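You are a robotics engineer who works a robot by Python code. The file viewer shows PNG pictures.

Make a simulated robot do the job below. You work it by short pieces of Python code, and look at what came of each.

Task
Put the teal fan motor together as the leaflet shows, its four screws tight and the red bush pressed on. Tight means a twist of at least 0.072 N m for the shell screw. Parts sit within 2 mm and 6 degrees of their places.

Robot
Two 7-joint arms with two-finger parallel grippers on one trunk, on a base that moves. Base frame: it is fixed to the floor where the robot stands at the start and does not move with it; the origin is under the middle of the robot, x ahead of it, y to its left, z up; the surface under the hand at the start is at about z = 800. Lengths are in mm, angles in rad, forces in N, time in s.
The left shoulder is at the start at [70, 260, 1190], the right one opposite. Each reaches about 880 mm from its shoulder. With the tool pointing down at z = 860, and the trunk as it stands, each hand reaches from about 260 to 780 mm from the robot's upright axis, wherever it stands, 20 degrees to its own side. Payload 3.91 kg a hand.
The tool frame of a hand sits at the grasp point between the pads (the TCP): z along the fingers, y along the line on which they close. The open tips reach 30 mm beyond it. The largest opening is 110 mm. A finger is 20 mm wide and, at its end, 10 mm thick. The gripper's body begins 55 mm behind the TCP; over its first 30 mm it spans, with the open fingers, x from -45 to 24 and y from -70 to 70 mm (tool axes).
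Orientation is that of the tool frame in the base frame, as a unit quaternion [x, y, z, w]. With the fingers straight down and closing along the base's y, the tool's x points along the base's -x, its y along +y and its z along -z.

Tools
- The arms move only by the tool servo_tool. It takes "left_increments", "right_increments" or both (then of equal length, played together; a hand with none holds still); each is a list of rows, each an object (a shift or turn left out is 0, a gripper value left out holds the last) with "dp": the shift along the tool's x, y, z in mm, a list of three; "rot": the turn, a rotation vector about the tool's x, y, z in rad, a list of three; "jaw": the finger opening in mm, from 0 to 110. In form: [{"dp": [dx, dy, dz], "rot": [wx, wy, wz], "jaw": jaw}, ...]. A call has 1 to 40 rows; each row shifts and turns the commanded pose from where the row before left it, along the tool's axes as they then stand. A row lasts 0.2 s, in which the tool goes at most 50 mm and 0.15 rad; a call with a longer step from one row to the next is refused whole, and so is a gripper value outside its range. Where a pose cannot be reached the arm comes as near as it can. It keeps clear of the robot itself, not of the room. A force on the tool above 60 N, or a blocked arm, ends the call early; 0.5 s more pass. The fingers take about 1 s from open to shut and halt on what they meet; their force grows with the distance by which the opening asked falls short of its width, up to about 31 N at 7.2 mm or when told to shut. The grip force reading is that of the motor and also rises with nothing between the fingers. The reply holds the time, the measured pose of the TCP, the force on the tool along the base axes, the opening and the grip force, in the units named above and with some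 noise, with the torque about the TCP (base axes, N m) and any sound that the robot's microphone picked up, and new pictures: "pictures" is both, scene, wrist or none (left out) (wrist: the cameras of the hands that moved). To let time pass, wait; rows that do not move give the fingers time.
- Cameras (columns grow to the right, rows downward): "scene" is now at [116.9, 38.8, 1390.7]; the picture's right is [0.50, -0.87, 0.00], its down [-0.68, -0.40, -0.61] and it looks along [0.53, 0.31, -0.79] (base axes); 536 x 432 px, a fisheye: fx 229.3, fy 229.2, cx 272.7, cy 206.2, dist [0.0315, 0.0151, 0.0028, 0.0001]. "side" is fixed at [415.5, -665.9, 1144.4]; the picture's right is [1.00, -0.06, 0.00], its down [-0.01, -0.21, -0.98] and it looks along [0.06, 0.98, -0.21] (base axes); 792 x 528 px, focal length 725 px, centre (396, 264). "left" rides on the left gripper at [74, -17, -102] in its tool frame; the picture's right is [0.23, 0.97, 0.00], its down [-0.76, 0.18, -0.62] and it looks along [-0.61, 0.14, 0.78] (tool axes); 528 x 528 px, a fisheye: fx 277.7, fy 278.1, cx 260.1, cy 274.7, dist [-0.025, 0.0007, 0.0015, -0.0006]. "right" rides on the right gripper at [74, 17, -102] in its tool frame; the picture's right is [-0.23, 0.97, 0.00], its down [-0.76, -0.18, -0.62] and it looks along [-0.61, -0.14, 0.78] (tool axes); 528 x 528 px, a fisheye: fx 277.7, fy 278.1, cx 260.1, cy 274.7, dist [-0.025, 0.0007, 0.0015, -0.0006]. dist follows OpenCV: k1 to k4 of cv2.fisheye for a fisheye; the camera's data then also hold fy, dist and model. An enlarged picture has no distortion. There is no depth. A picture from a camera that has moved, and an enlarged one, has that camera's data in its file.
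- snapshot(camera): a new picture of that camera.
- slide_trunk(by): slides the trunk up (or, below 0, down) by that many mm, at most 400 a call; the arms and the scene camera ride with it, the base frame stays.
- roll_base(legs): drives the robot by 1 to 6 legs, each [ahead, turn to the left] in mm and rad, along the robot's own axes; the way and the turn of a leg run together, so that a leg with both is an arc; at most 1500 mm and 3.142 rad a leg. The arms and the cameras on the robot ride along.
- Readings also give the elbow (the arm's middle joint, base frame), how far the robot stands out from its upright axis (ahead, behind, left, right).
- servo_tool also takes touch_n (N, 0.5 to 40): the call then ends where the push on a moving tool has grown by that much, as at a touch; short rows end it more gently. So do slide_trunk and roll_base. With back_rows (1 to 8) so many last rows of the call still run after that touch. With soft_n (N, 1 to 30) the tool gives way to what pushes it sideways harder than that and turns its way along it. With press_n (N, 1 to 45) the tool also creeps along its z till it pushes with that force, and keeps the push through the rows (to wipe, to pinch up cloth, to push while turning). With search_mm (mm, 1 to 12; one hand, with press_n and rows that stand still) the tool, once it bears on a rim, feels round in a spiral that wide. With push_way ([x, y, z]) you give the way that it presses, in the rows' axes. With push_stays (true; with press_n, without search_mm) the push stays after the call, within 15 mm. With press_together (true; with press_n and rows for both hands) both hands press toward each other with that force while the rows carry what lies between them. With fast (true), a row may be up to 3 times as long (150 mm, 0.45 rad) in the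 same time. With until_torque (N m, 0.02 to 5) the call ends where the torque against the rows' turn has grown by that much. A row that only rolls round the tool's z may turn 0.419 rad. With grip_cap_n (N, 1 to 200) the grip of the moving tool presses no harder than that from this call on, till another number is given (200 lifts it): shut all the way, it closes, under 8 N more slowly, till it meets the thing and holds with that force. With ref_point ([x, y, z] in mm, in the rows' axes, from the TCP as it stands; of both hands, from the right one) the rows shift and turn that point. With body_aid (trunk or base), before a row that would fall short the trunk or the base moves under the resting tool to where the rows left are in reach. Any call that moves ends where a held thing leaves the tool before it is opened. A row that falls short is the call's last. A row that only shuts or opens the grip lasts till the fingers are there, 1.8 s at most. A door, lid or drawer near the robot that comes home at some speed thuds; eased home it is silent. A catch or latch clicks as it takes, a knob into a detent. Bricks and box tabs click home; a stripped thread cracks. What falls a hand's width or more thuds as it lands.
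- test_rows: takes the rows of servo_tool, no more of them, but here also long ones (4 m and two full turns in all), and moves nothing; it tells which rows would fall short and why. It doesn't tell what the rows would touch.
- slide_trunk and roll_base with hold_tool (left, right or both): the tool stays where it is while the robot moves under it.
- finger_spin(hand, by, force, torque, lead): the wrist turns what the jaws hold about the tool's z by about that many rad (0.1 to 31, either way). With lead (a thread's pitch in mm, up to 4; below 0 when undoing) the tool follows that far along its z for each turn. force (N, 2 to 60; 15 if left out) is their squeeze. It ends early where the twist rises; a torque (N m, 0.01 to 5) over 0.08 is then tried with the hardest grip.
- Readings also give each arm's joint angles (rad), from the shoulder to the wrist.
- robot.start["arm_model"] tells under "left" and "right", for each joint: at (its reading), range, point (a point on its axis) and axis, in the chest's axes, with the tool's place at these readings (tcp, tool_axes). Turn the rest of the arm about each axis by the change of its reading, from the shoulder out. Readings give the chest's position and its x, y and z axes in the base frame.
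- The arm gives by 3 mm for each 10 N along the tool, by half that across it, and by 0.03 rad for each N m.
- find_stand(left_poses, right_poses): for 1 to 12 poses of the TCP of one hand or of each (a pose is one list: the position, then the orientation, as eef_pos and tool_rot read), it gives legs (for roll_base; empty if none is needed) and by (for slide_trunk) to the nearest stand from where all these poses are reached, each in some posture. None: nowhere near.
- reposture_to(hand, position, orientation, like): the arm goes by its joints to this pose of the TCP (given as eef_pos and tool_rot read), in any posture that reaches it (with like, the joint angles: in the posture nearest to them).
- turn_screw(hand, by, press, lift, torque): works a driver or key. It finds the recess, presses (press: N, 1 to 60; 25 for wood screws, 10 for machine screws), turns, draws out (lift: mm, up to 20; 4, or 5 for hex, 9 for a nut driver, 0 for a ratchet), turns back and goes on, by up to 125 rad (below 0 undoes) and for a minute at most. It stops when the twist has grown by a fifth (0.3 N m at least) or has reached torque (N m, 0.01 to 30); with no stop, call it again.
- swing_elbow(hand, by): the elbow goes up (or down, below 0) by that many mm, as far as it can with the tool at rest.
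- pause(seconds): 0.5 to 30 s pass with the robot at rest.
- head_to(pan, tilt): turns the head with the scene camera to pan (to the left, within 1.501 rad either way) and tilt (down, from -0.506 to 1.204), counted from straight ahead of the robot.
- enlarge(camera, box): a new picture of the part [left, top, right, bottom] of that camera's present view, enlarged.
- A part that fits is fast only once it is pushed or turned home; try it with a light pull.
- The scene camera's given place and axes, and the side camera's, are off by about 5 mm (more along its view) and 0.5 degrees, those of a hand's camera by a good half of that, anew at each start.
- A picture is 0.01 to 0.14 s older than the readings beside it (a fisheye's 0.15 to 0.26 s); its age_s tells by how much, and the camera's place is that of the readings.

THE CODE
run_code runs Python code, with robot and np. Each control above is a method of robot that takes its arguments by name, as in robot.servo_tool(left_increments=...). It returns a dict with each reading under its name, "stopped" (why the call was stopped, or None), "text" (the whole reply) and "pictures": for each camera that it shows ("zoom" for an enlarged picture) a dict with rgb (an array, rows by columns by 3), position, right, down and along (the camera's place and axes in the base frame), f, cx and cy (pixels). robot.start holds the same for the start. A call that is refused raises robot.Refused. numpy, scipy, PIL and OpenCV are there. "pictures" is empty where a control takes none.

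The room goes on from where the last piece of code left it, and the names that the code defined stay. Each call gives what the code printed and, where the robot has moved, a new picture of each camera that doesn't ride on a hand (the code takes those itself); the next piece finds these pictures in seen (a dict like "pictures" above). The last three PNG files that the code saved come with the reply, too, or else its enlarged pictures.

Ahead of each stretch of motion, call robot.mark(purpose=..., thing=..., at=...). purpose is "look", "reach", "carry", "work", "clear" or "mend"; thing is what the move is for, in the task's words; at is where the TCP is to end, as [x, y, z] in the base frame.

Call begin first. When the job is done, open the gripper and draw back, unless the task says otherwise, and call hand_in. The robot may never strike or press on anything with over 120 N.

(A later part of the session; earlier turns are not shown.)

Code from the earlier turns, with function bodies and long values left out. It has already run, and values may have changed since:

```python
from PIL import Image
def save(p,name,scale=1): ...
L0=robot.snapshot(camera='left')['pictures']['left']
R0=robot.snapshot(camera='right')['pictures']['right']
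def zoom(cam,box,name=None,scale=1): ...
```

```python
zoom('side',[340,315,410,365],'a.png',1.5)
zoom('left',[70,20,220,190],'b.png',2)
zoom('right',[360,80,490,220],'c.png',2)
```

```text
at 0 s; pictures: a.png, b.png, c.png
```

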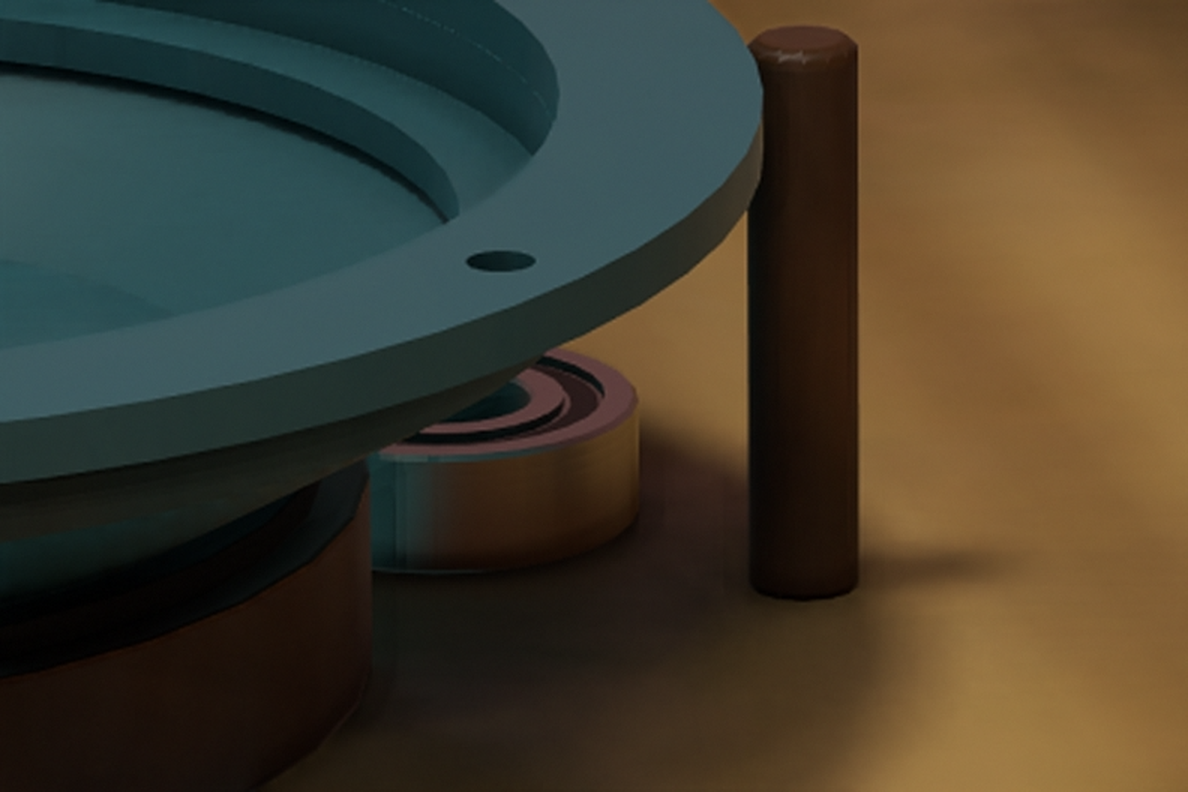

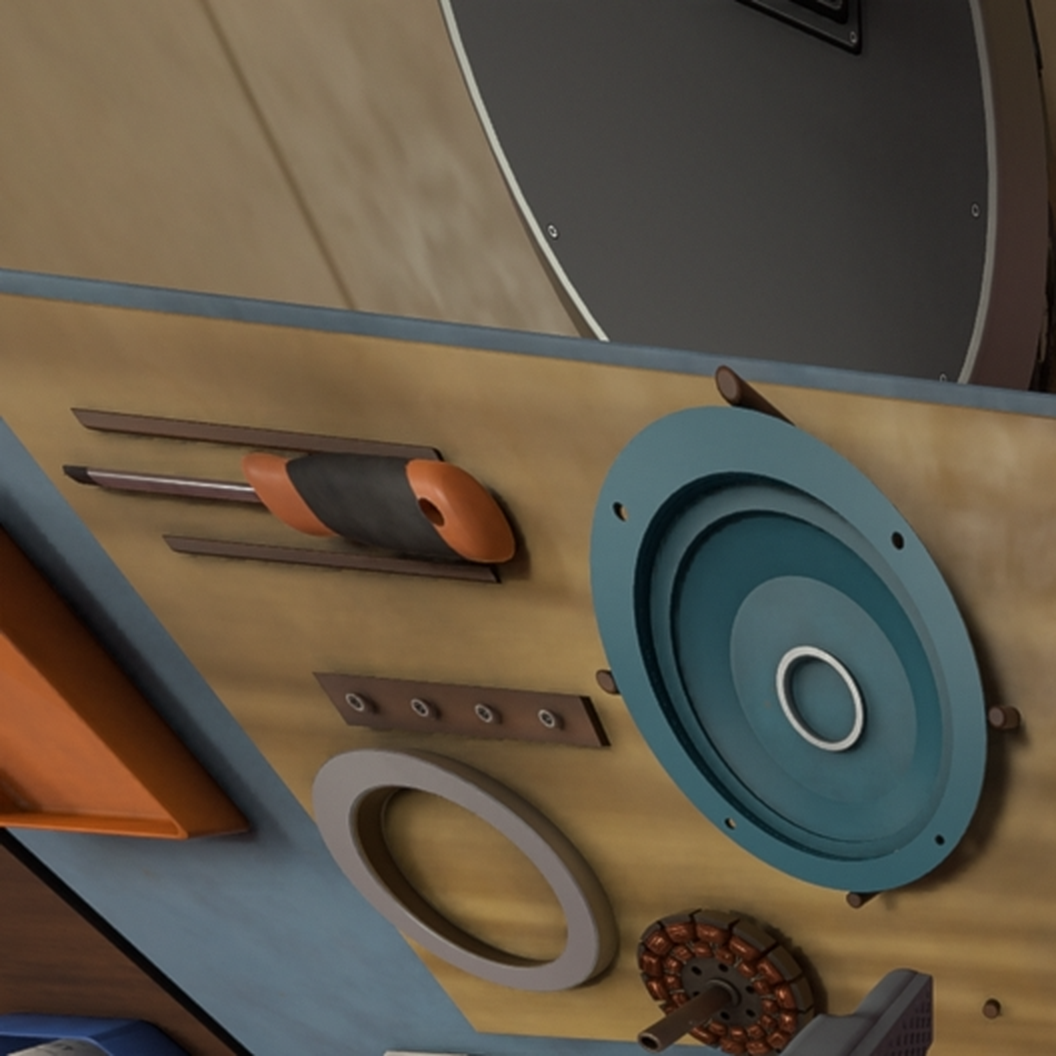

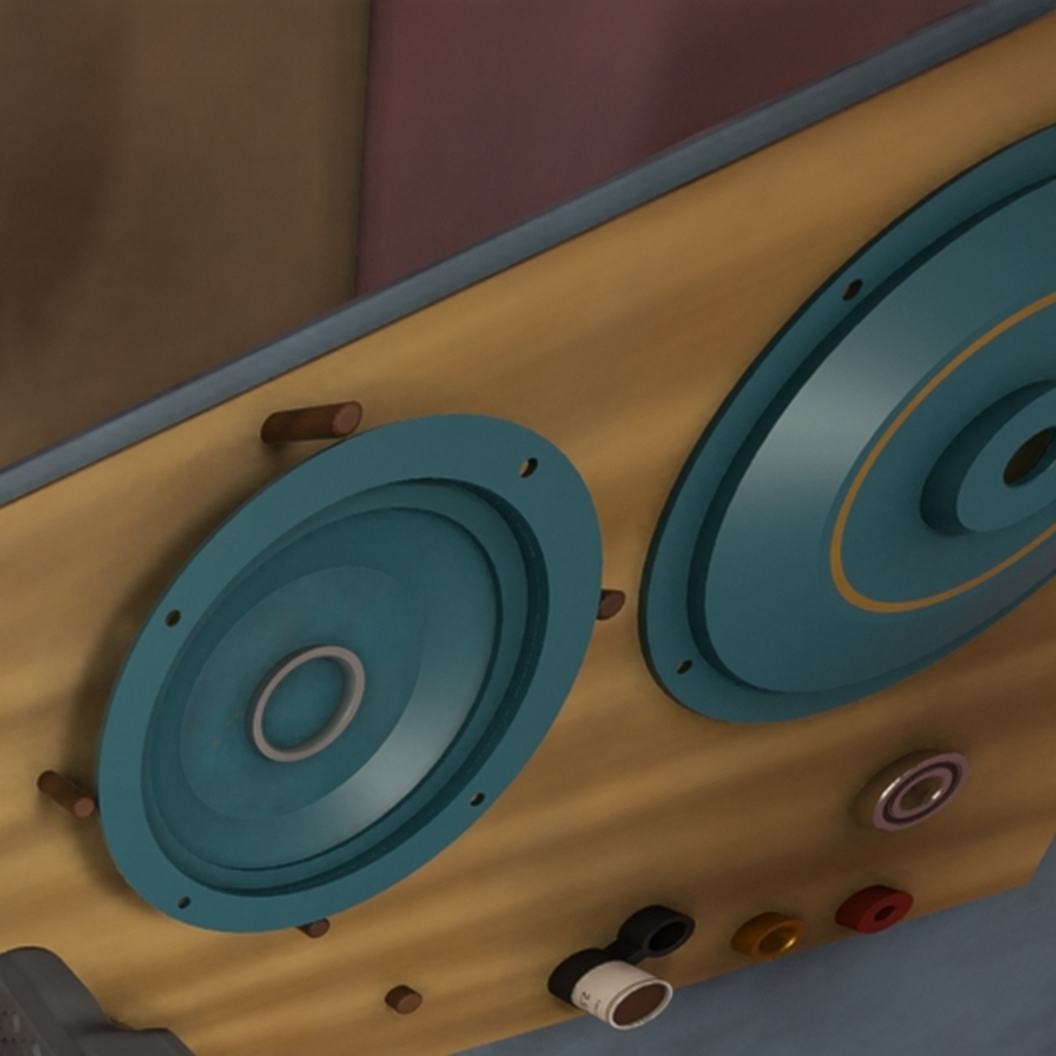

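```python
import time, cv2
from scipy.spatial.transform import Rotation as Rot
from scipy.optimize import least_squares
np.set_printoptions(precision=2,suppress=True,linewidth=160)
def axes(p): return np.array([p['right'],p['down'],p['along']],float)
def ray(p,u,v):
    x=(u-p['cx'])/p['f']; y=(v-p['cy'])/p.get('fy',p['f'])
    if p.get('model')=='fisheye':
        td=np.hypot(x,y); k=p['dist']; t=td
        for _ in range(20): t=td/(1+k[0]*t**2+k[1]*t**4+k[2]*t**6+k[3]*t**8)
        d=np.array([x/td*np.sin(t),y/td*np.sin(t),np.cos(t)])
    else: d=np.array([x,y,1.])
    d=axes(p).T@d
    return np.array(p['position'],float),d/np.linalg.norm(d)
def proj(p,X):
    X=np.atleast_2d(np.array(X,float)); c=(X-p['position'])@axes(p).T
    if p.get('model')=='fisheye':
        r=np.hypot(c[:,0],c[:,1]); t=np.arctan2(r,c[:,2]); k=p['dist']
        td=t*(1+k[0]*t**2+k[1]*t**4+k[2]*t**6+k[3]*t**8)
        x=c[:,0]/r*td; y=c[:,1]/r*td
    else: x=c[:,0]/c[:,2]; y=c[:,1]/c[:,2]
    return np.stack([x*p['f']+p['cx'],y*p.get('fy',p['f'])+p['cy']],1)
def onz(p,u,v,z):
    o,d=ray(p,u,v); return o+d*(z-o[2])/d[2]
def tri(*obs):
    A=np.zeros((3,3));b=np.zeros(3);rs=[ray(*o) for o in obs]
    for o,d in rs:
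        M=np.eye(3)-np.outer(d,d);A+=M;b+=M@o
    X=np.linalg.solve(A,b)
    return X,np.array([np.linalg.norm(np.cross(X-o,d)) for o,d in rs])
S1=zoom('side',[230,270,410,390]); S2=zoom('side',[360,270,540,390]); S3=zoom('side',[240,360,450,500])
H1=zoom('scene',[150,150,290,270]); H2=zoom('scene',[270,160,400,310])
La=zoom('left',[220,180,350,260]); Lb=zoom('left',[70,20,220,190]); Ra=zoom('right',[360,80,490,220])
def o(p,u,v,s): return (p,(u+.5)/s-.5,(v+.5)/s-.5)
# lower shell holes
hs={'A':[(S1,290,450,1.5),(H1,840,814,2),(Lb,621,511,2),(Ra,174,618,2)],
'B':[(S1,918,406,1.5),(H1,959,557,2),(Lb,730,824,2),(Ra,184,903,2)],
'C':[(S1,810,244,1.5),(H1,689,476,2),(Lb,939,840,2),(Ra,477,799,2)],
'D':[(S1,250,279,1.5),(H1,545,711,2),(Lb,897,541,2),(Ra,529,467,2)],
'post-y':[(S1,637,495,1.5),(H1,998,712,2),(Lb,606,681,2),(Ra,83,805,2)],
'post+x':[(S1,1045,314,1.5),(H1,858,451,2),(Lb,855,900,2),(Ra,317,928,2)],
'post-x':[(S1,72,379,1.5),(H1,641,855,2),(Lb,728,383,2),(Ra,347,417,2)],
'post+y':[(S1,513,220,1.5),(H1,538,562,2),(Lb,1000,716,2),(Ra,611,602,2)],
'stub':[(S2,502,364,1.5),(H1,803,328,2),(Lb,991,1010,2),(Ra,405,1000,2)],
'seat':[(S1,571,433,1.5),(H1,764,660,2),(Lb,820,698,2),(Ra,308,703,2)],
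'brg':[(S2,169,149,1.5),(H1,392,262,2),(La,812,405,2),(Ra,921,791,2)],
'red':[(S2,395,126,1.5),(H1,449,177,2),(La,778,692,2),(Ra,885,912,2)],
'cap':[(S2,486,139,1.5),(H1,648,207,2),(La,182,675,2),(Ra,641,1003,2)],
'capring':[(S2,385,214,1.5),(H1,592,256,2),(La,315,545,2),(Ra,666,931,2)],
'spacer':[(H1,523,201,2),(La,572,668,2),(Ra,779,938,2)],
'top':[(S1,485,114,1.5),(H1,267,465,2)],
'shaft':[(S2,729,144,1.5),(H2,300,130,2),(Lb,651,1041,2)],
'sc1':[(S3,640,186,1.5),(H2,290,553,2),(Lb,547,718,2)],
'sc2':[(S3,671,252,1.5),(H2,367,578,2),(Lb,484,713,2)],
'sc3':[(S3,706,325,1.5),(H2,447,605,2),(Lb,420,707,2)],
'sc4':[(S3,743,405,1.5),(H2,528,632,2),(Lb,355,702,2)],
'tip':[(S3,333,712,1.5),(H2,687,887,2),(Lb,64,470,2)],
}
P={}
for k,v in hs.items():
    X,e=tri(*[o(*a) for a in v]);P[k]=X;print(k,X,e)
```

```text
A [323.46 209.59 865.67] [5.23 4.47 2.51 3.42]
B [443.65 228.54 866.97] [6.12 4.7  3.12 2.28]
C [423.83 348.88 867.  ] [6.68 4.03 3.21 2.66]
D [304.   330.07 865.68] [6.3  3.88 2.74 3.46]
post-y [389.28 180.09 865.  ] [4.76 4.57 2.95 1.77]
post+x [472.02 294.99 865.22] [6.14 4.62 3.72 1.88]
post-x [274.84 263.58 863.63] [5.28 4.31 2.61 3.14]
post+y [357.4  378.91 864.17] [6.59 5.11 3.78 2.48]
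stub [548.52 377.42 828.27] [6.38 5.58 4.36 1.88]
seat [373.22 279.12 846.47] [5.54 4.61 2.64 3.02]
brg [483.79 583.9  829.61] [7.9  4.07 3.65 3.18]
red [546.4  599.96 831.65] [8.07 4.32 3.76 3.32]
cap [556.05 471.66 859.16] [7.44 5.41 3.88 2.28]
capring [533.3  494.06 834.04] [7.28 5.06 4.18 1.6 ]
spacer [557.46 559.06 826.04] [3.16 1.96 1.56]
top [339.89 509.64 859.56] [4.09 4.09]
shaft [566.48 188.72 927.9 ] [5.46 5.68 3.47]
sc1 [420.59 112.43 829.29] [4.6  4.48 3.41]
sc2 [426.26  77.78 829.65] [4.49 4.32 3.38]
sc3 [431.81  42.71 829.74] [4.06 4.18 3.39]
sc4 [437.46   7.86 829.99] [3.91 3.78 3.23]
tip [369.81 -81.61 822.14] [2.52 3.99 3.28]
at 0 s; pictures: 025_zoom.png, 026_zoom.png, 027_zoom.png
```

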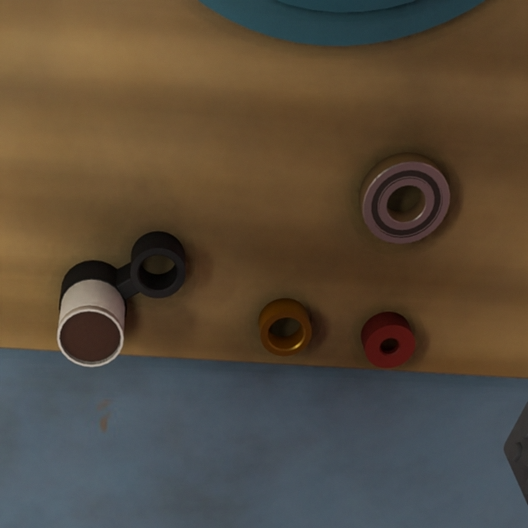

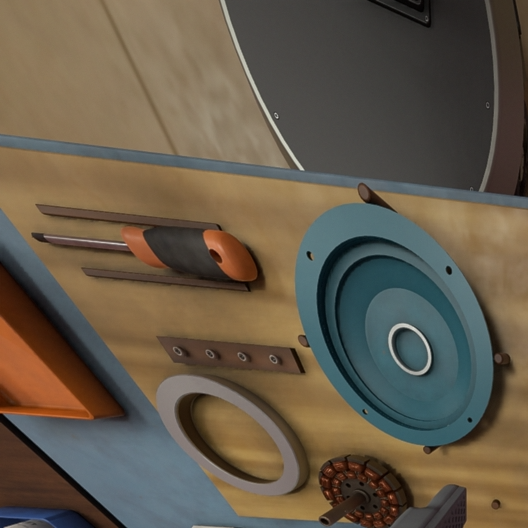

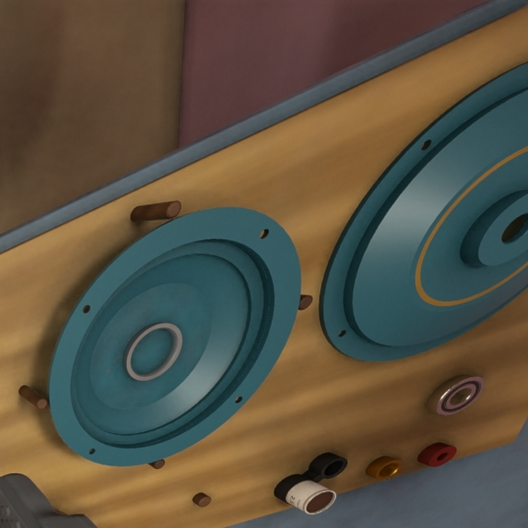

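```python
for n,p in [('S1',S1),('H1',H1),('Lb',Lb),('Ra',Ra)]: print(n,{k:v for k,v in p.items() if k!='rgb'},p['rgb'].shape)
st=robot.start
def pose(r,h): return np.array(r[h+'_eef_pos'],float),Rot.from_quat(r[h+'_tool_rot']).as_matrix()
for p in (S1,S2,S3): p['cam']='side';p['Rm']=np.eye(3)
for p in (H1,H2): p['cam']='scene';p['Rm']=np.eye(3)
for p in (La,Lb,L0): p['cam']='left';p['Rm']=pose(st,'left')[1]
for p in (Ra,R0): p['cam']='right';p['Rm']=pose(st,'right')[1]
CAMS=['side','scene','left','right']
CORR={c:np.zeros(6) for c in CAMS}
def cor(p,C=None):
    c=(C or CORR)[p['cam']]; q=dict(p); Rm=p['Rm']
    q['position']=np.array(p['position'])+Rm@c[:3]
    dR=Rot.from_rotvec(Rm@c[3:]/1000).as_matrix()
    for k in('right','down','along'): q[k]=dR@np.array(p[k])
    return q
def ba(hs,extra=None,sig=0.7):
    names=list(hs); X0=np.array([tri(*[o(cor(a[0]),*a[1:]) for a in hs[k]])[0] for k in names])
    pri={'side':[5,7,5,9,9,9],'scene':[5,5,5,9,9,9],'left':[3,3,3,5,5,5],'right':[3,3,3,5,5,5]}
    def f(x):
        C={c:x[6*i:6*i+6] for i,c in enumerate(CAMS)}; X=x[24:].reshape(-1,3); r=[]; cache={}
        for c in CAMS: r+=list(C[c]/pri[c])
        for k,Xk in zip(names,X):
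            for a in hs[k]:
                if id(a[0]) not in cache: cache[id(a[0])]=cor(a[0],C)
                q,u,v=o(cache[id(a[0])],*a[1:]); r+=list((proj(q,Xk)[0]-[u,v])/sig)
        if extra: r+=list(extra(dict(zip(names,X))))
        return np.array(r)
    s=least_squares(f,np.r_[np.concatenate([CORR[c] for c in CAMS]),X0.ravel()],loss='soft_l1')
    for i,c in enumerate(CAMS): CORR[c]=s.x[6*i:6*i+6]
    print('rms',np.sqrt(np.mean(s.fun[24:]**2))*sig); 
    return dict(zip(names,s.x[24:].reshape(-1,3)))
def ex(X):
    zz=[X[k][2] for k in 'ABCD']; r=list((np.array(zz)-np.mean(zz))/0.1)
    zz=[X[k][2] for k in ['sc1','sc2','sc3','sc4']]; r+=list((np.array(zz)-np.mean(zz))/0.1)
    return r
P=ba(hs,ex)
for c in CAMS: print(c,CORR[c])
for k in P: print(k,P[k],tri(*[o(cor(a[0]),*a[1:]) for a in hs[k]])[1])
```

```text
S1 {'position': array([ 415.5, -665.9, 1144.4]), 'right': array([ 1.  , -0.06,  0.  ]), 'down': array([-0.01, -0.21, -0.98]), 'along': array([ 0.06,  0.98, -0.21]), 'f': 3191.5, 'cx': 730.4, 'cy': -26.4, 'age_s': 0.078} (528, 792, 3)
H1 {'position': array([ 116.9,   38.8, 1390.7]), 'right': array([ 0.5 , -0.87,  0.  ]), 'down': array([-0.68, -0.4 , -0.61]), 'along': array([ 0.53,  0.31, -0.79]), 'f': 790.1, 'cx': 474.6, 'cy': 252.5, 'age_s': 0.183} (536, 536, 3)
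Lb {'position': array([ 341. ,  453.5, 1225.2]), 'right': array([-0.23,  0.97, -0.  ]), 'down': array([0.76, 0.18, 0.62]), 'along': array([ 0.61,  0.14, -0.78]), 'f': 264.8, 'cx': 567.7, 'cy': 567.7, 'age_s': 0.21} (528, 528, 3)
Ra {'position': array([ 243.6,   21.5, 1291. ]), 'right': array([ 0.23,  0.97, -0.  ]), 'down': array([ 0.76, -0.18,  0.62]), 'along': array([ 0.61, -0.14, -0.78]), 'f': 447.9, 'cx': -171.7, 'cy': 606.6, 'age_s': 0.245} (528, 528, 3)
rms 0.42139601209132344
side [-0.97 -6.29  1.6  -1.78  0.78 -9.98]
scene [ 6.01  4.32 -0.22  3.87 13.23 -0.62]
left [-0.38 -0.91  0.42 -4.11  0.38 -2.24]
right [ 1.62  0.56  0.07  3.49 -3.24 -2.82]
A [324.97 212.24 863.17] [0.24 0.29 0.07 0.51]
B [445.81 231.28 863.18] [0.58 0.02 0.13 0.48]
C [426.33 352.18 863.19] [0.29 0.44 0.32 0.38]
D [305.59 333.05 863.19] [0.31 0.44 0.51 0.3 ]
post-y [391.48 182.88 862.13] [0.39 0.19 0.21 0.72]
post+x [474.91 297.83 861.77] [0.46 0.24 0.39 0.55]
post-x [276.42 266.3  861.78] [0.19 0.05 0.09 0.18]
post+y [359.55 381.2  862.08] [0.69 0.81 0.89 0.48]
stub [552.82 381.12 823.73] [1.03 0.57 0.74 1.64]
seat [375.42 282.07 843.09] [0.48 0.23 0.47 0.63]
brg [488.28 590.96 822.82] [0.12 0.18 0.27 0.21]
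red [552.2  608.11 823.88] [0.28 0.13 0.1  0.49]
cap [560.86 476.86 853.08] [0.26 0.62 0.29 0.16]
capring [538.21 499.5  828.12] [0.25 0.7  0.69 1.55]
spacer [556.46 561.63 824.4 ] [0.62 0.18 0.5 ]
top [345.86 524.   851.9 ] [0.16 0.16]
shaft [570.46 191.26 924.02] [0.11 0.51 0.55]
sc1 [422.74 116.04 825.87] [0.17 0.16 0.02]
sc2 [428.27  81.55 825.89] [0.27 0.1  0.21]
sc3 [433.96  46.53 825.9 ] [0.07 0.15 0.12]
sc4 [439.5   11.66 825.89] [0.07 0.44 0.51]
tip [371.36 -77.84 818.15] [0.09 0.52 0.59]
at 0 s; pictures: none, as the robot has not moved
```

```python
Sb=zoom('side',[340,315,410,365]);Sb['cam']='side';Sb['Rm']=np.eye(3)
def circ(c,r,n=90,R=None):
    t=np.linspace(0,2*np.pi,n+1); d=np.stack([r*np.cos(t),r*np.sin(t),0*t],1)
    if R is not None: d=d@R.T
    return np.array(c,float)+d
def overlay(p,curves,name,s=2,crop=None,gain=1.0,pts=None):
    q=cor(p); im=cv2.resize(np.clip(p['rgb'].astype(float)*gain,0,255).astype(np.uint8),None,fx=s,fy=s,interpolation=cv2.INTER_CUBIC)
    cols=[(255,0,0),(0,255,0),(255,255,0),(0,255,255),(255,0,255),(255,255,255)]
    for i,c in enumerate(curves):
        uv=(proj(q,c)+.5)*s-.5
        for a in uv:
            if np.all(np.abs(a)<5000): cv2.circle(im,(int(a[0]*16),int(a[1]*16)),14,cols[i%6],-1,cv2.LINE_AA,4)
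    if crop: im=im[crop[1]:crop[3],crop[0]:crop[2]]
    Image.fromarray(im).save(name)
def fitc(p,uvs,z,s):
    X=np.array([onz(*o(cor(p),u,v,s),z) for u,v in uvs])
    A=np.c_[2*X[:,:2],np.ones(len(X))];b=(X[:,:2]**2).sum(1);x=np.linalg.lstsq(A,b,rcond=None)[0]
    r=np.sqrt(x[2]+x[0]**2+x[1]**2);return x[:2],r,np.abs(np.hypot(*(X[:,:2]-x[:2]).T)-r).max()
print('hid',fitc(Sb,[(380,460),(480,461),(570,446),(625,420),(639,398),(610,368),(556,349)],822.5,1.5))
print('brg',fitc(La,[(725,410),(900,395),(815,323),(800,487),(745,352),(875,455)],822.8,2))
print('shell',fitc(H1,[(517,660),(998,630),(780,447),(740,852),(580,522),(935,770)],863.2,2))
print('bore',fitc(H1,[(562,660),(954,630),(780,481),(750,807),(620,535),(905,745)],863.2,2))
print('seat o',fitc(H1,[(709,662),(820,657),(765,612),(763,708)],843,2))
C0=np.mean([P[k] for k in 'ABCD'],0);print(C0,[ (np.linalg.norm(P[k]-C0),np.degrees(np.arctan2(*(P[k]-C0)[1::-1]))) for k in 'ABCD'])
for uv in [(640,757),(1045,544),(82,620)]:
    print(onz(*o(cor(S1),*uv,1.5),812))
overlay(S1,[circ(C0,98),circ(C0,75),circ([*C0[:2],843],21),circ([*C0[:2],812],60),circ([*C0[:2],830],60)],'a.png',1.5,gain=1.6)
```

```text
hid (array([443.27, 319.4 ]), np.float64(17.79083943081203), np.float64(0.15581070397682595))
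brg (array([488.3 , 590.79]), np.float64(17.80197280104705), np.float64(0.8244414354071168))
shell (array([376.03, 283.02]), np.float64(94.43386174559751), np.float64(0.6873985131692422))
bore (array([375.55, 282.22]), np.float64(76.93384393096369), np.float64(0.9610943026450371))
seat o (array([375.68, 282.03]), np.float64(22.65197990775189), np.float64(0.16223548028704826))
[375.68 282.19 863.18] [(np.float64(86.39394142444776), np.float64(-125.93689576533195)), (np.float64(86.66312212710632), np.float64(-35.97012016448013)), (np.float64(86.39767034140728), np.float64(54.10539487861084)), (np.float64(86.59934918235888), np.float64(144.03230709036058))]
[391.13 178.84 812.  ]
[474.57 294.56 812.  ]
[276.74 262.4  812.  ]
at 0 s; pictures: a.png
```

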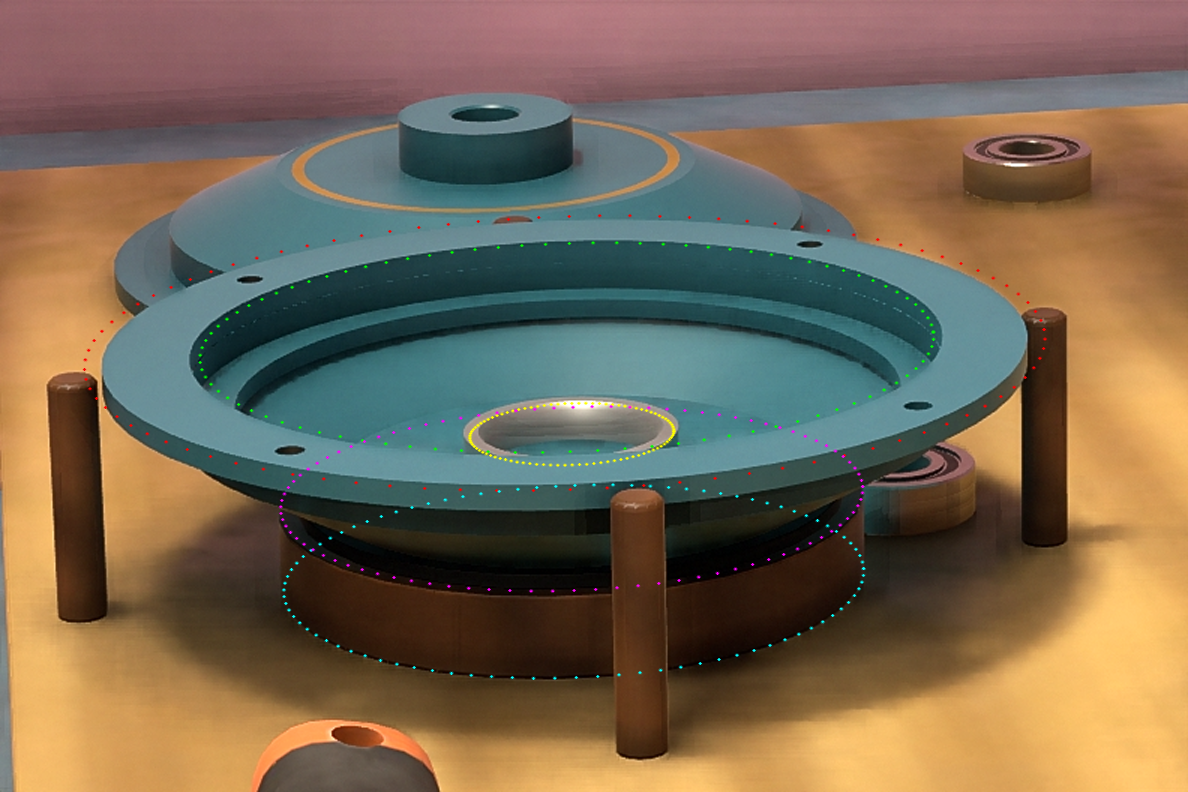

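```python
def zz(cam,box,name=None,s=1,gain=1.0):
    r=robot.enlarge(camera=cam,box=[int(b) for b in box]); p=r['pictures']['zoom']; p['cam']=cam
    p['Rm']=np.eye(3) if cam in('side','scene') else pose(ST,cam)[1]
    if name:
        im=cv2.resize(np.clip(p['rgb'].astype(float)*gain,0,255).astype(np.uint8),None,fx=s,fy=s,interpolation=cv2.INTER_CUBIC); Image.fromarray(im).save(name)
    return p
ST=st
Zf=zz('side',[510,160,792,528])
# leaflet corners: triangulate bottom two
print(tri(o(cor(Zf),399,286,1),o(cor(H2),204,134,2)), tri(o(cor(Zf),682,517,1),o(cor(H2),993,337,2)))
Hs=st['pictures']['scene'];Hs['cam']='scene';Hs['Rm']=np.eye(3)
print(tri(o(cor(Zf),556,12,1),o(cor(Hs),309,92,1)))
zz('side',[180,0,400,150],'a.png',1.5,1.8)
zz('scene',[120,50,220,150],'b.png',2,1.5)
zz('scene',[280,80,400,200],'c.png',2,1.3)
```

```text
(array([655.64, 276.52, 803.69]), array([0.55, 0.55])) (array([ 723.09, -140.9 ,  806.56]), array([0.17, 0.17]))
(array([ 804.2 ,  301.82, 1065.43]), array([0.49, 0.49]))
at 0 s; pictures: a.png, b.png, c.png
```

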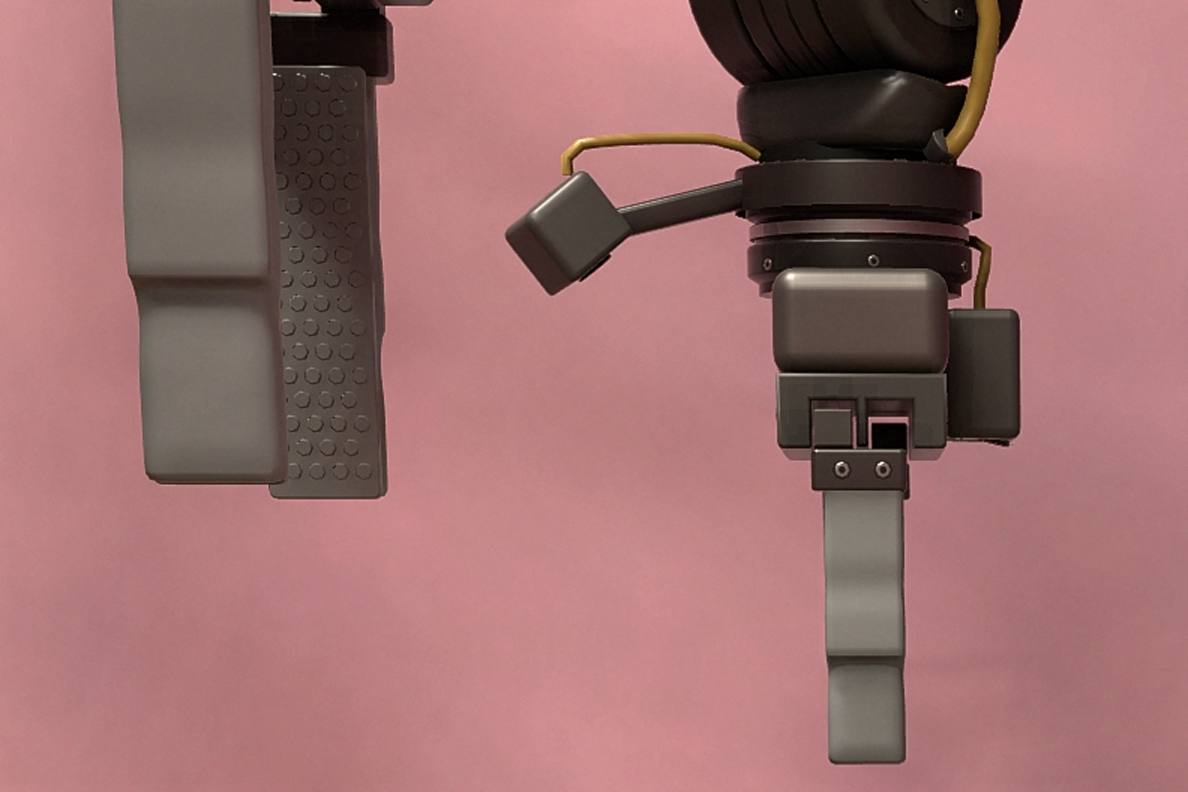

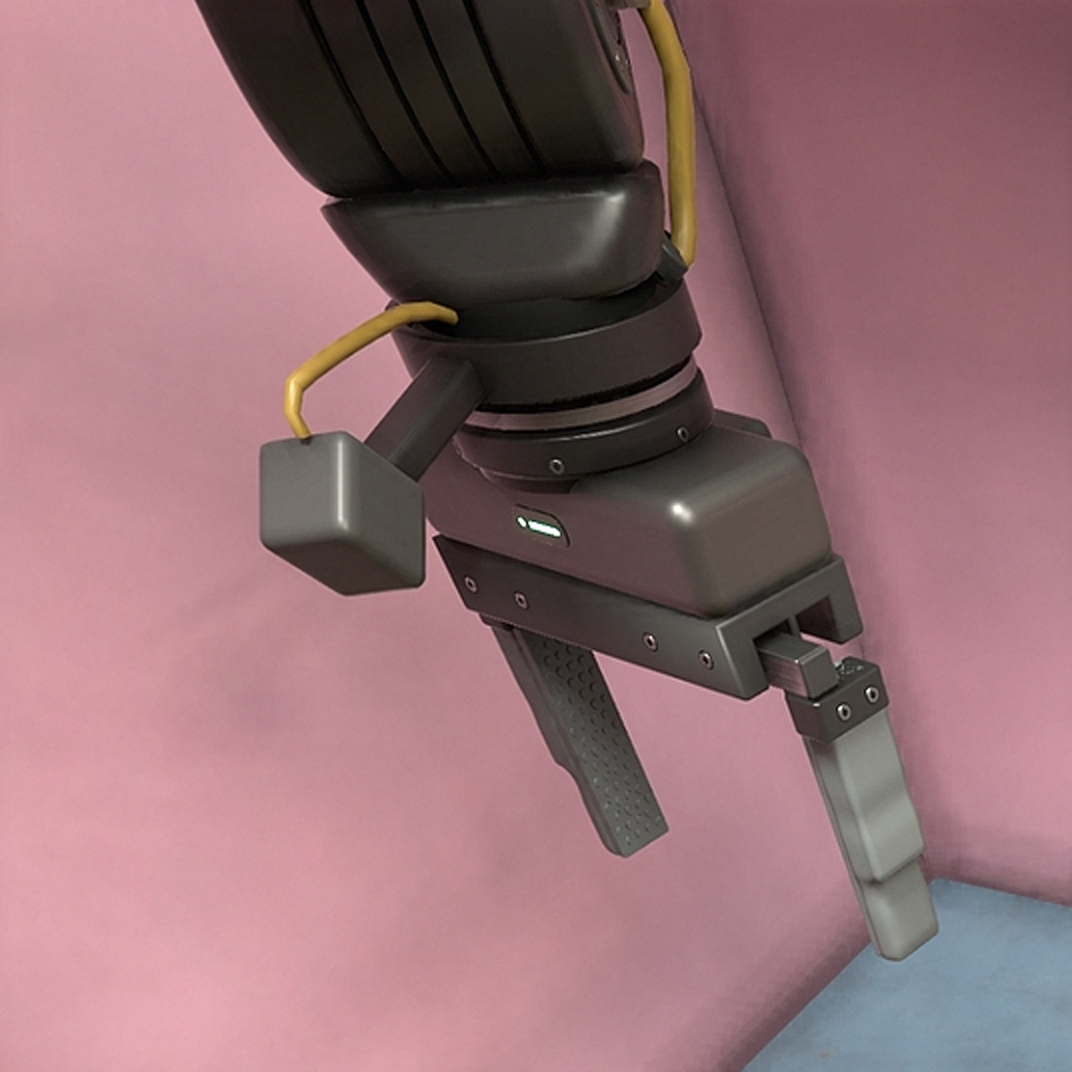

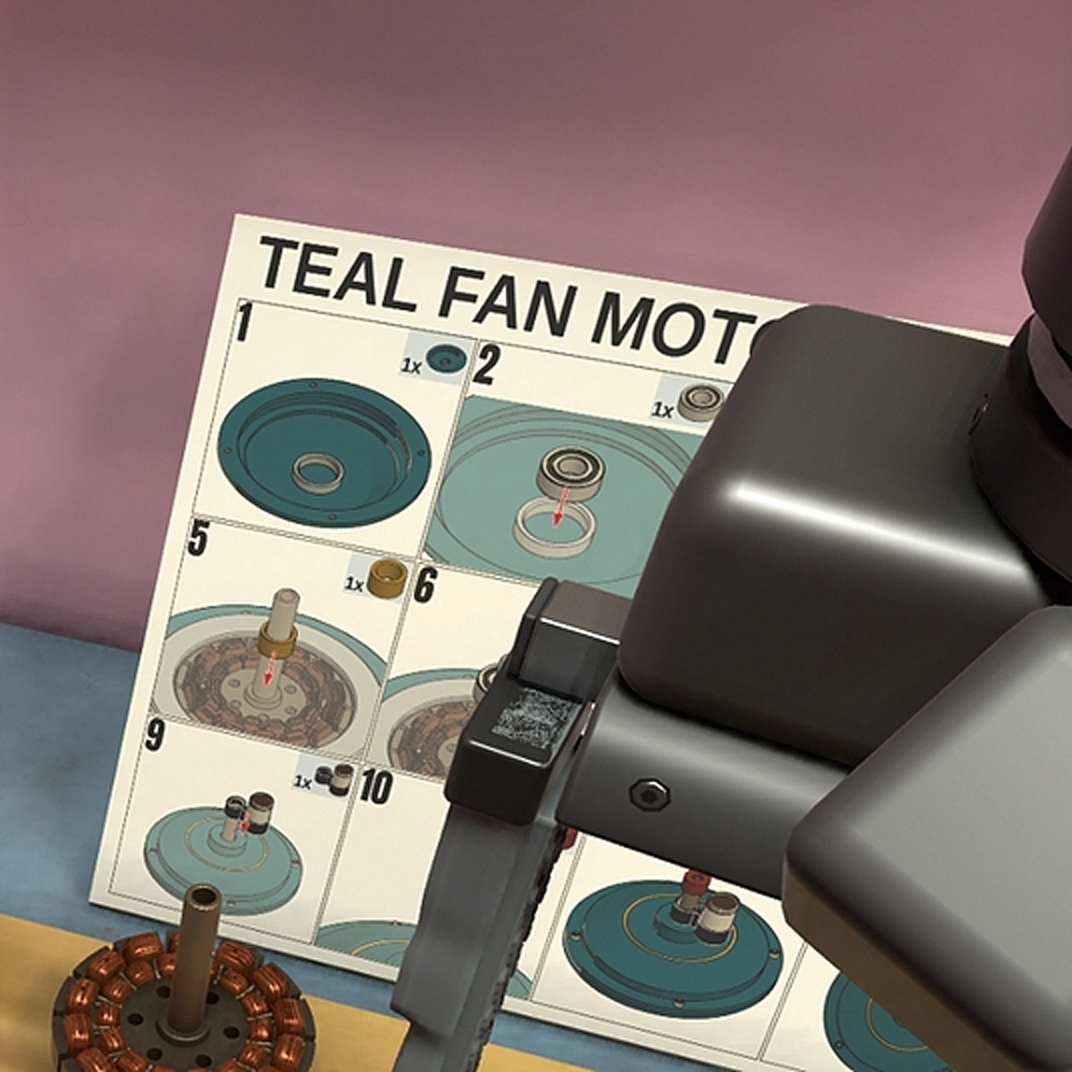

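```python
BL=np.array([655.6,276.5,805]);BR=np.array([723.1,-140.9,805]);TL=np.array([804.2,301.8,1065.4])
def rect(p,O,eu,ev,W,Hh,s):
    u,v=np.meshgrid(np.arange(int(W*s))/s,np.arange(int(Hh*s))/s)
    X=O+u.reshape(-1,1)*eu+v.reshape(-1,1)*ev
    uv=proj(cor(p),X).astype(np.float32)
    return cv2.remap(p['rgb'],uv[:,0].reshape(u.shape),uv[:,1].reshape(u.shape),cv2.INTER_CUBIC)
eu=(BR-BL)/np.linalg.norm(BR-BL);ev=(BL-TL)/np.linalg.norm(BL-TL);print(np.linalg.norm(BR-BL),np.linalg.norm(BL-TL))
def panel(u0,v0,W,Hh,name):
    O=TL+u0*eu+v0*ev; c=proj(seen_side,[O,O+W*eu,O+Hh*ev,O+W*eu+Hh*ev])
    b=[c[:,0].min()-3,c[:,1].min()-3,min(792,c[:,0].max()+3),min(528,c[:,1].max()+3)]
    p=zz('side',b); Image.fromarray(np.clip(rect(p,O,eu,ev,W,Hh,1100/W)*1.5,0,255).astype(np.uint8)).save(name)
Ss=st['pictures']['side'];Ss['cam']='side';Ss['Rm']=np.eye(3);seen_side=cor(Ss)
panel(310,115,112,95,'a.png');panel(205,200,215,100,'b.png');panel(5,115,210,95,'c.png')
```

```text
422.82266968553137 300.88238565924735
at 0 s; pictures: a.png, b.png, c.png
```

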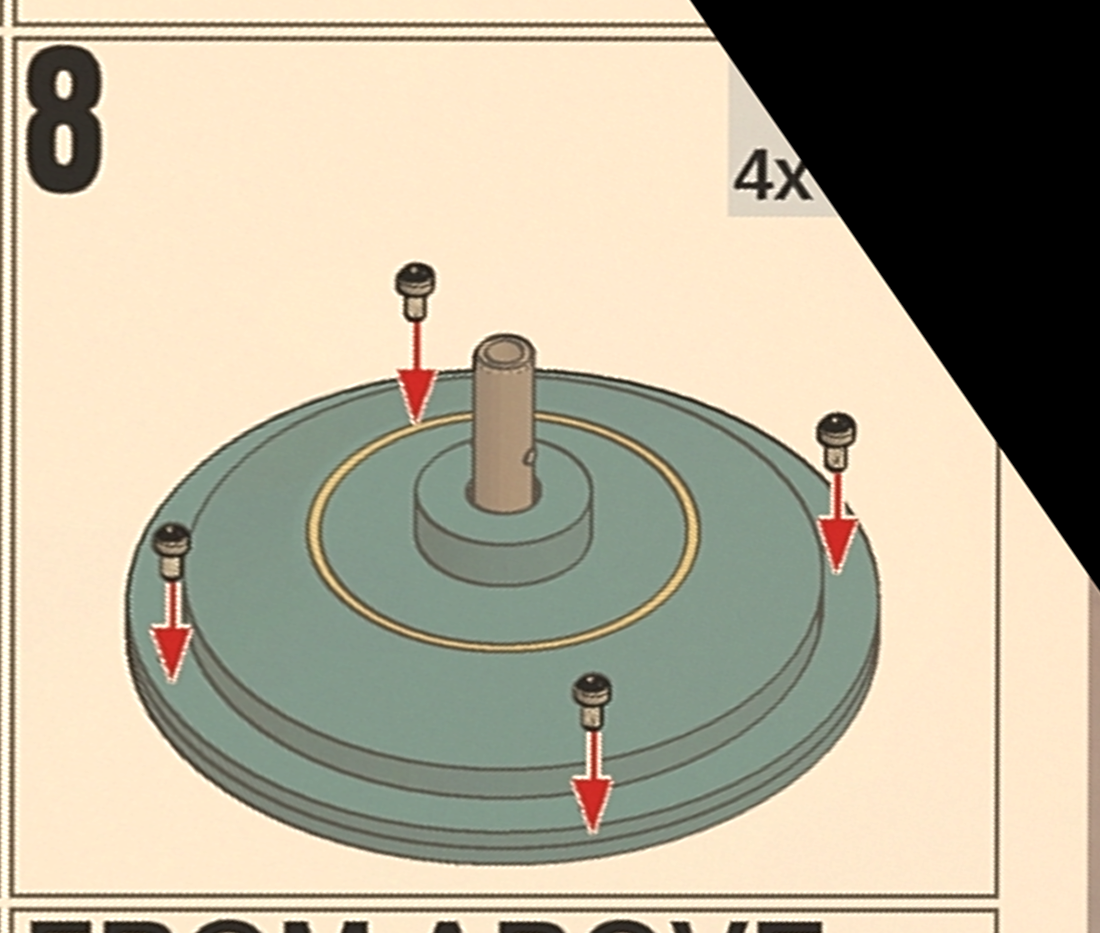

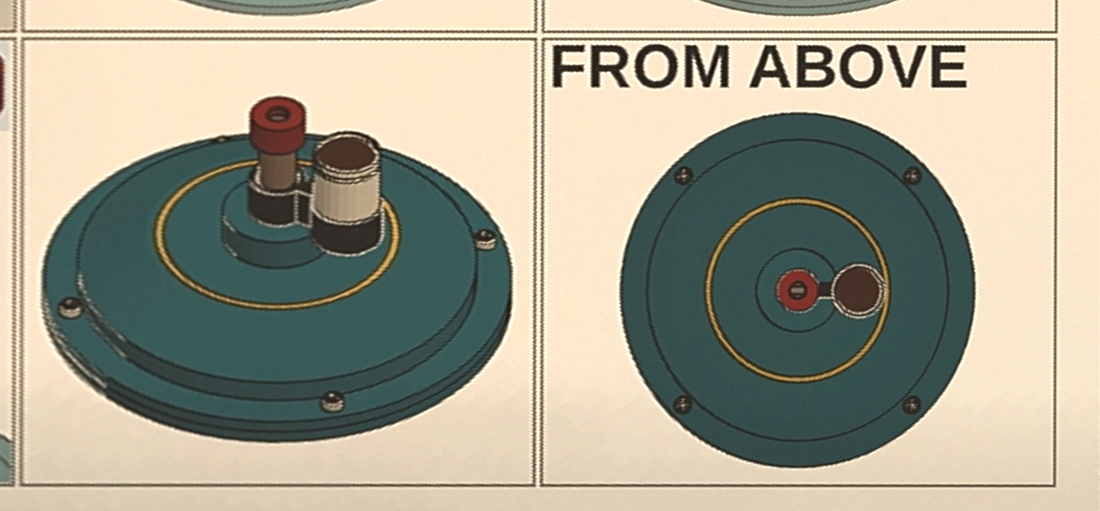

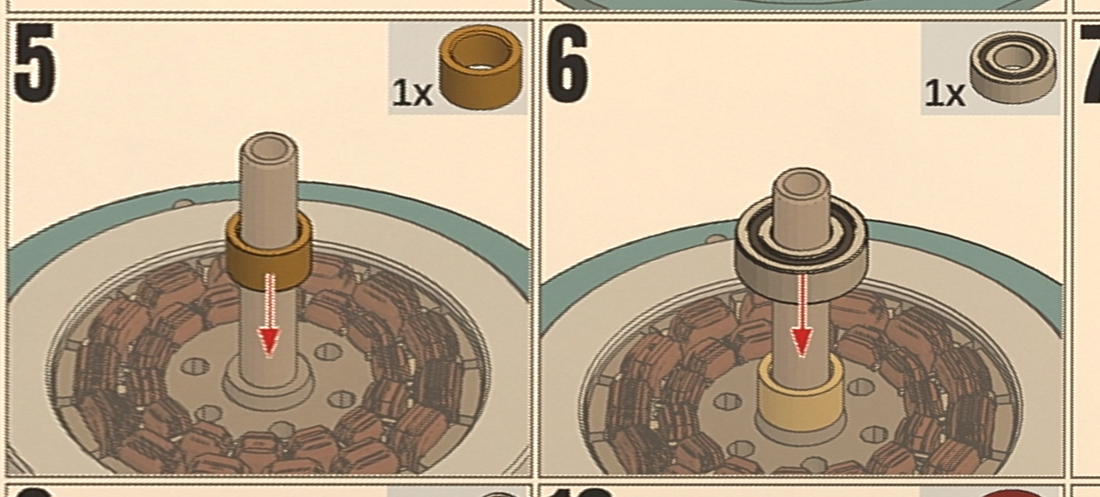

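```python
Sr=zz('side',[380,370,550,483],'a.png',1.5,1.5)
Lt=zz('left',[235,35,375,175],'b.png',2,1.3)
# walls / table corners
for uv in [(882,128),(730,650)]: print('table corner',onz(*o(cor(L0),*uv,2),800))
for uv in [(795,98),(720,490)]: print('board corner',onz(*o(cor(L0),*uv,2),812))
print('side wall foot',onz(cor(Ss),225,284,800),onz(cor(Ss),515,275,800),onz(cor(Ss),560,296,800))
print('ring',fitc(H2,[(404,440),(740,480),(560,313),(600,591),(445,535),(700,385)],832,2),fitc(H2,[(443,425),(700,475),(560,340),(580,553)],832,2))
Rr=zz('right',[215,110,375,280],'c.png',2,1.2)
```

```text
table corner [180.77 716.04 800.  ]
table corner [766.19 819.7  800.  ]
board corner [203.32 628.29 812.  ]
board corner [551.6  691.67 812.  ]
side wall foot [174.2  773.99 800.  ] [777.11 809.29 800.  ] [820.54 628.48 800.  ]
ring (array([535.03,  27.98]), np.float64(76.89381290829647), np.float64(2.720099248441045)) (array([537.  ,  26.99]), np.float64(58.42682843457749), np.float64(0.13982350030468638))
at 0 s; pictures: a.png, b.png, c.png
```

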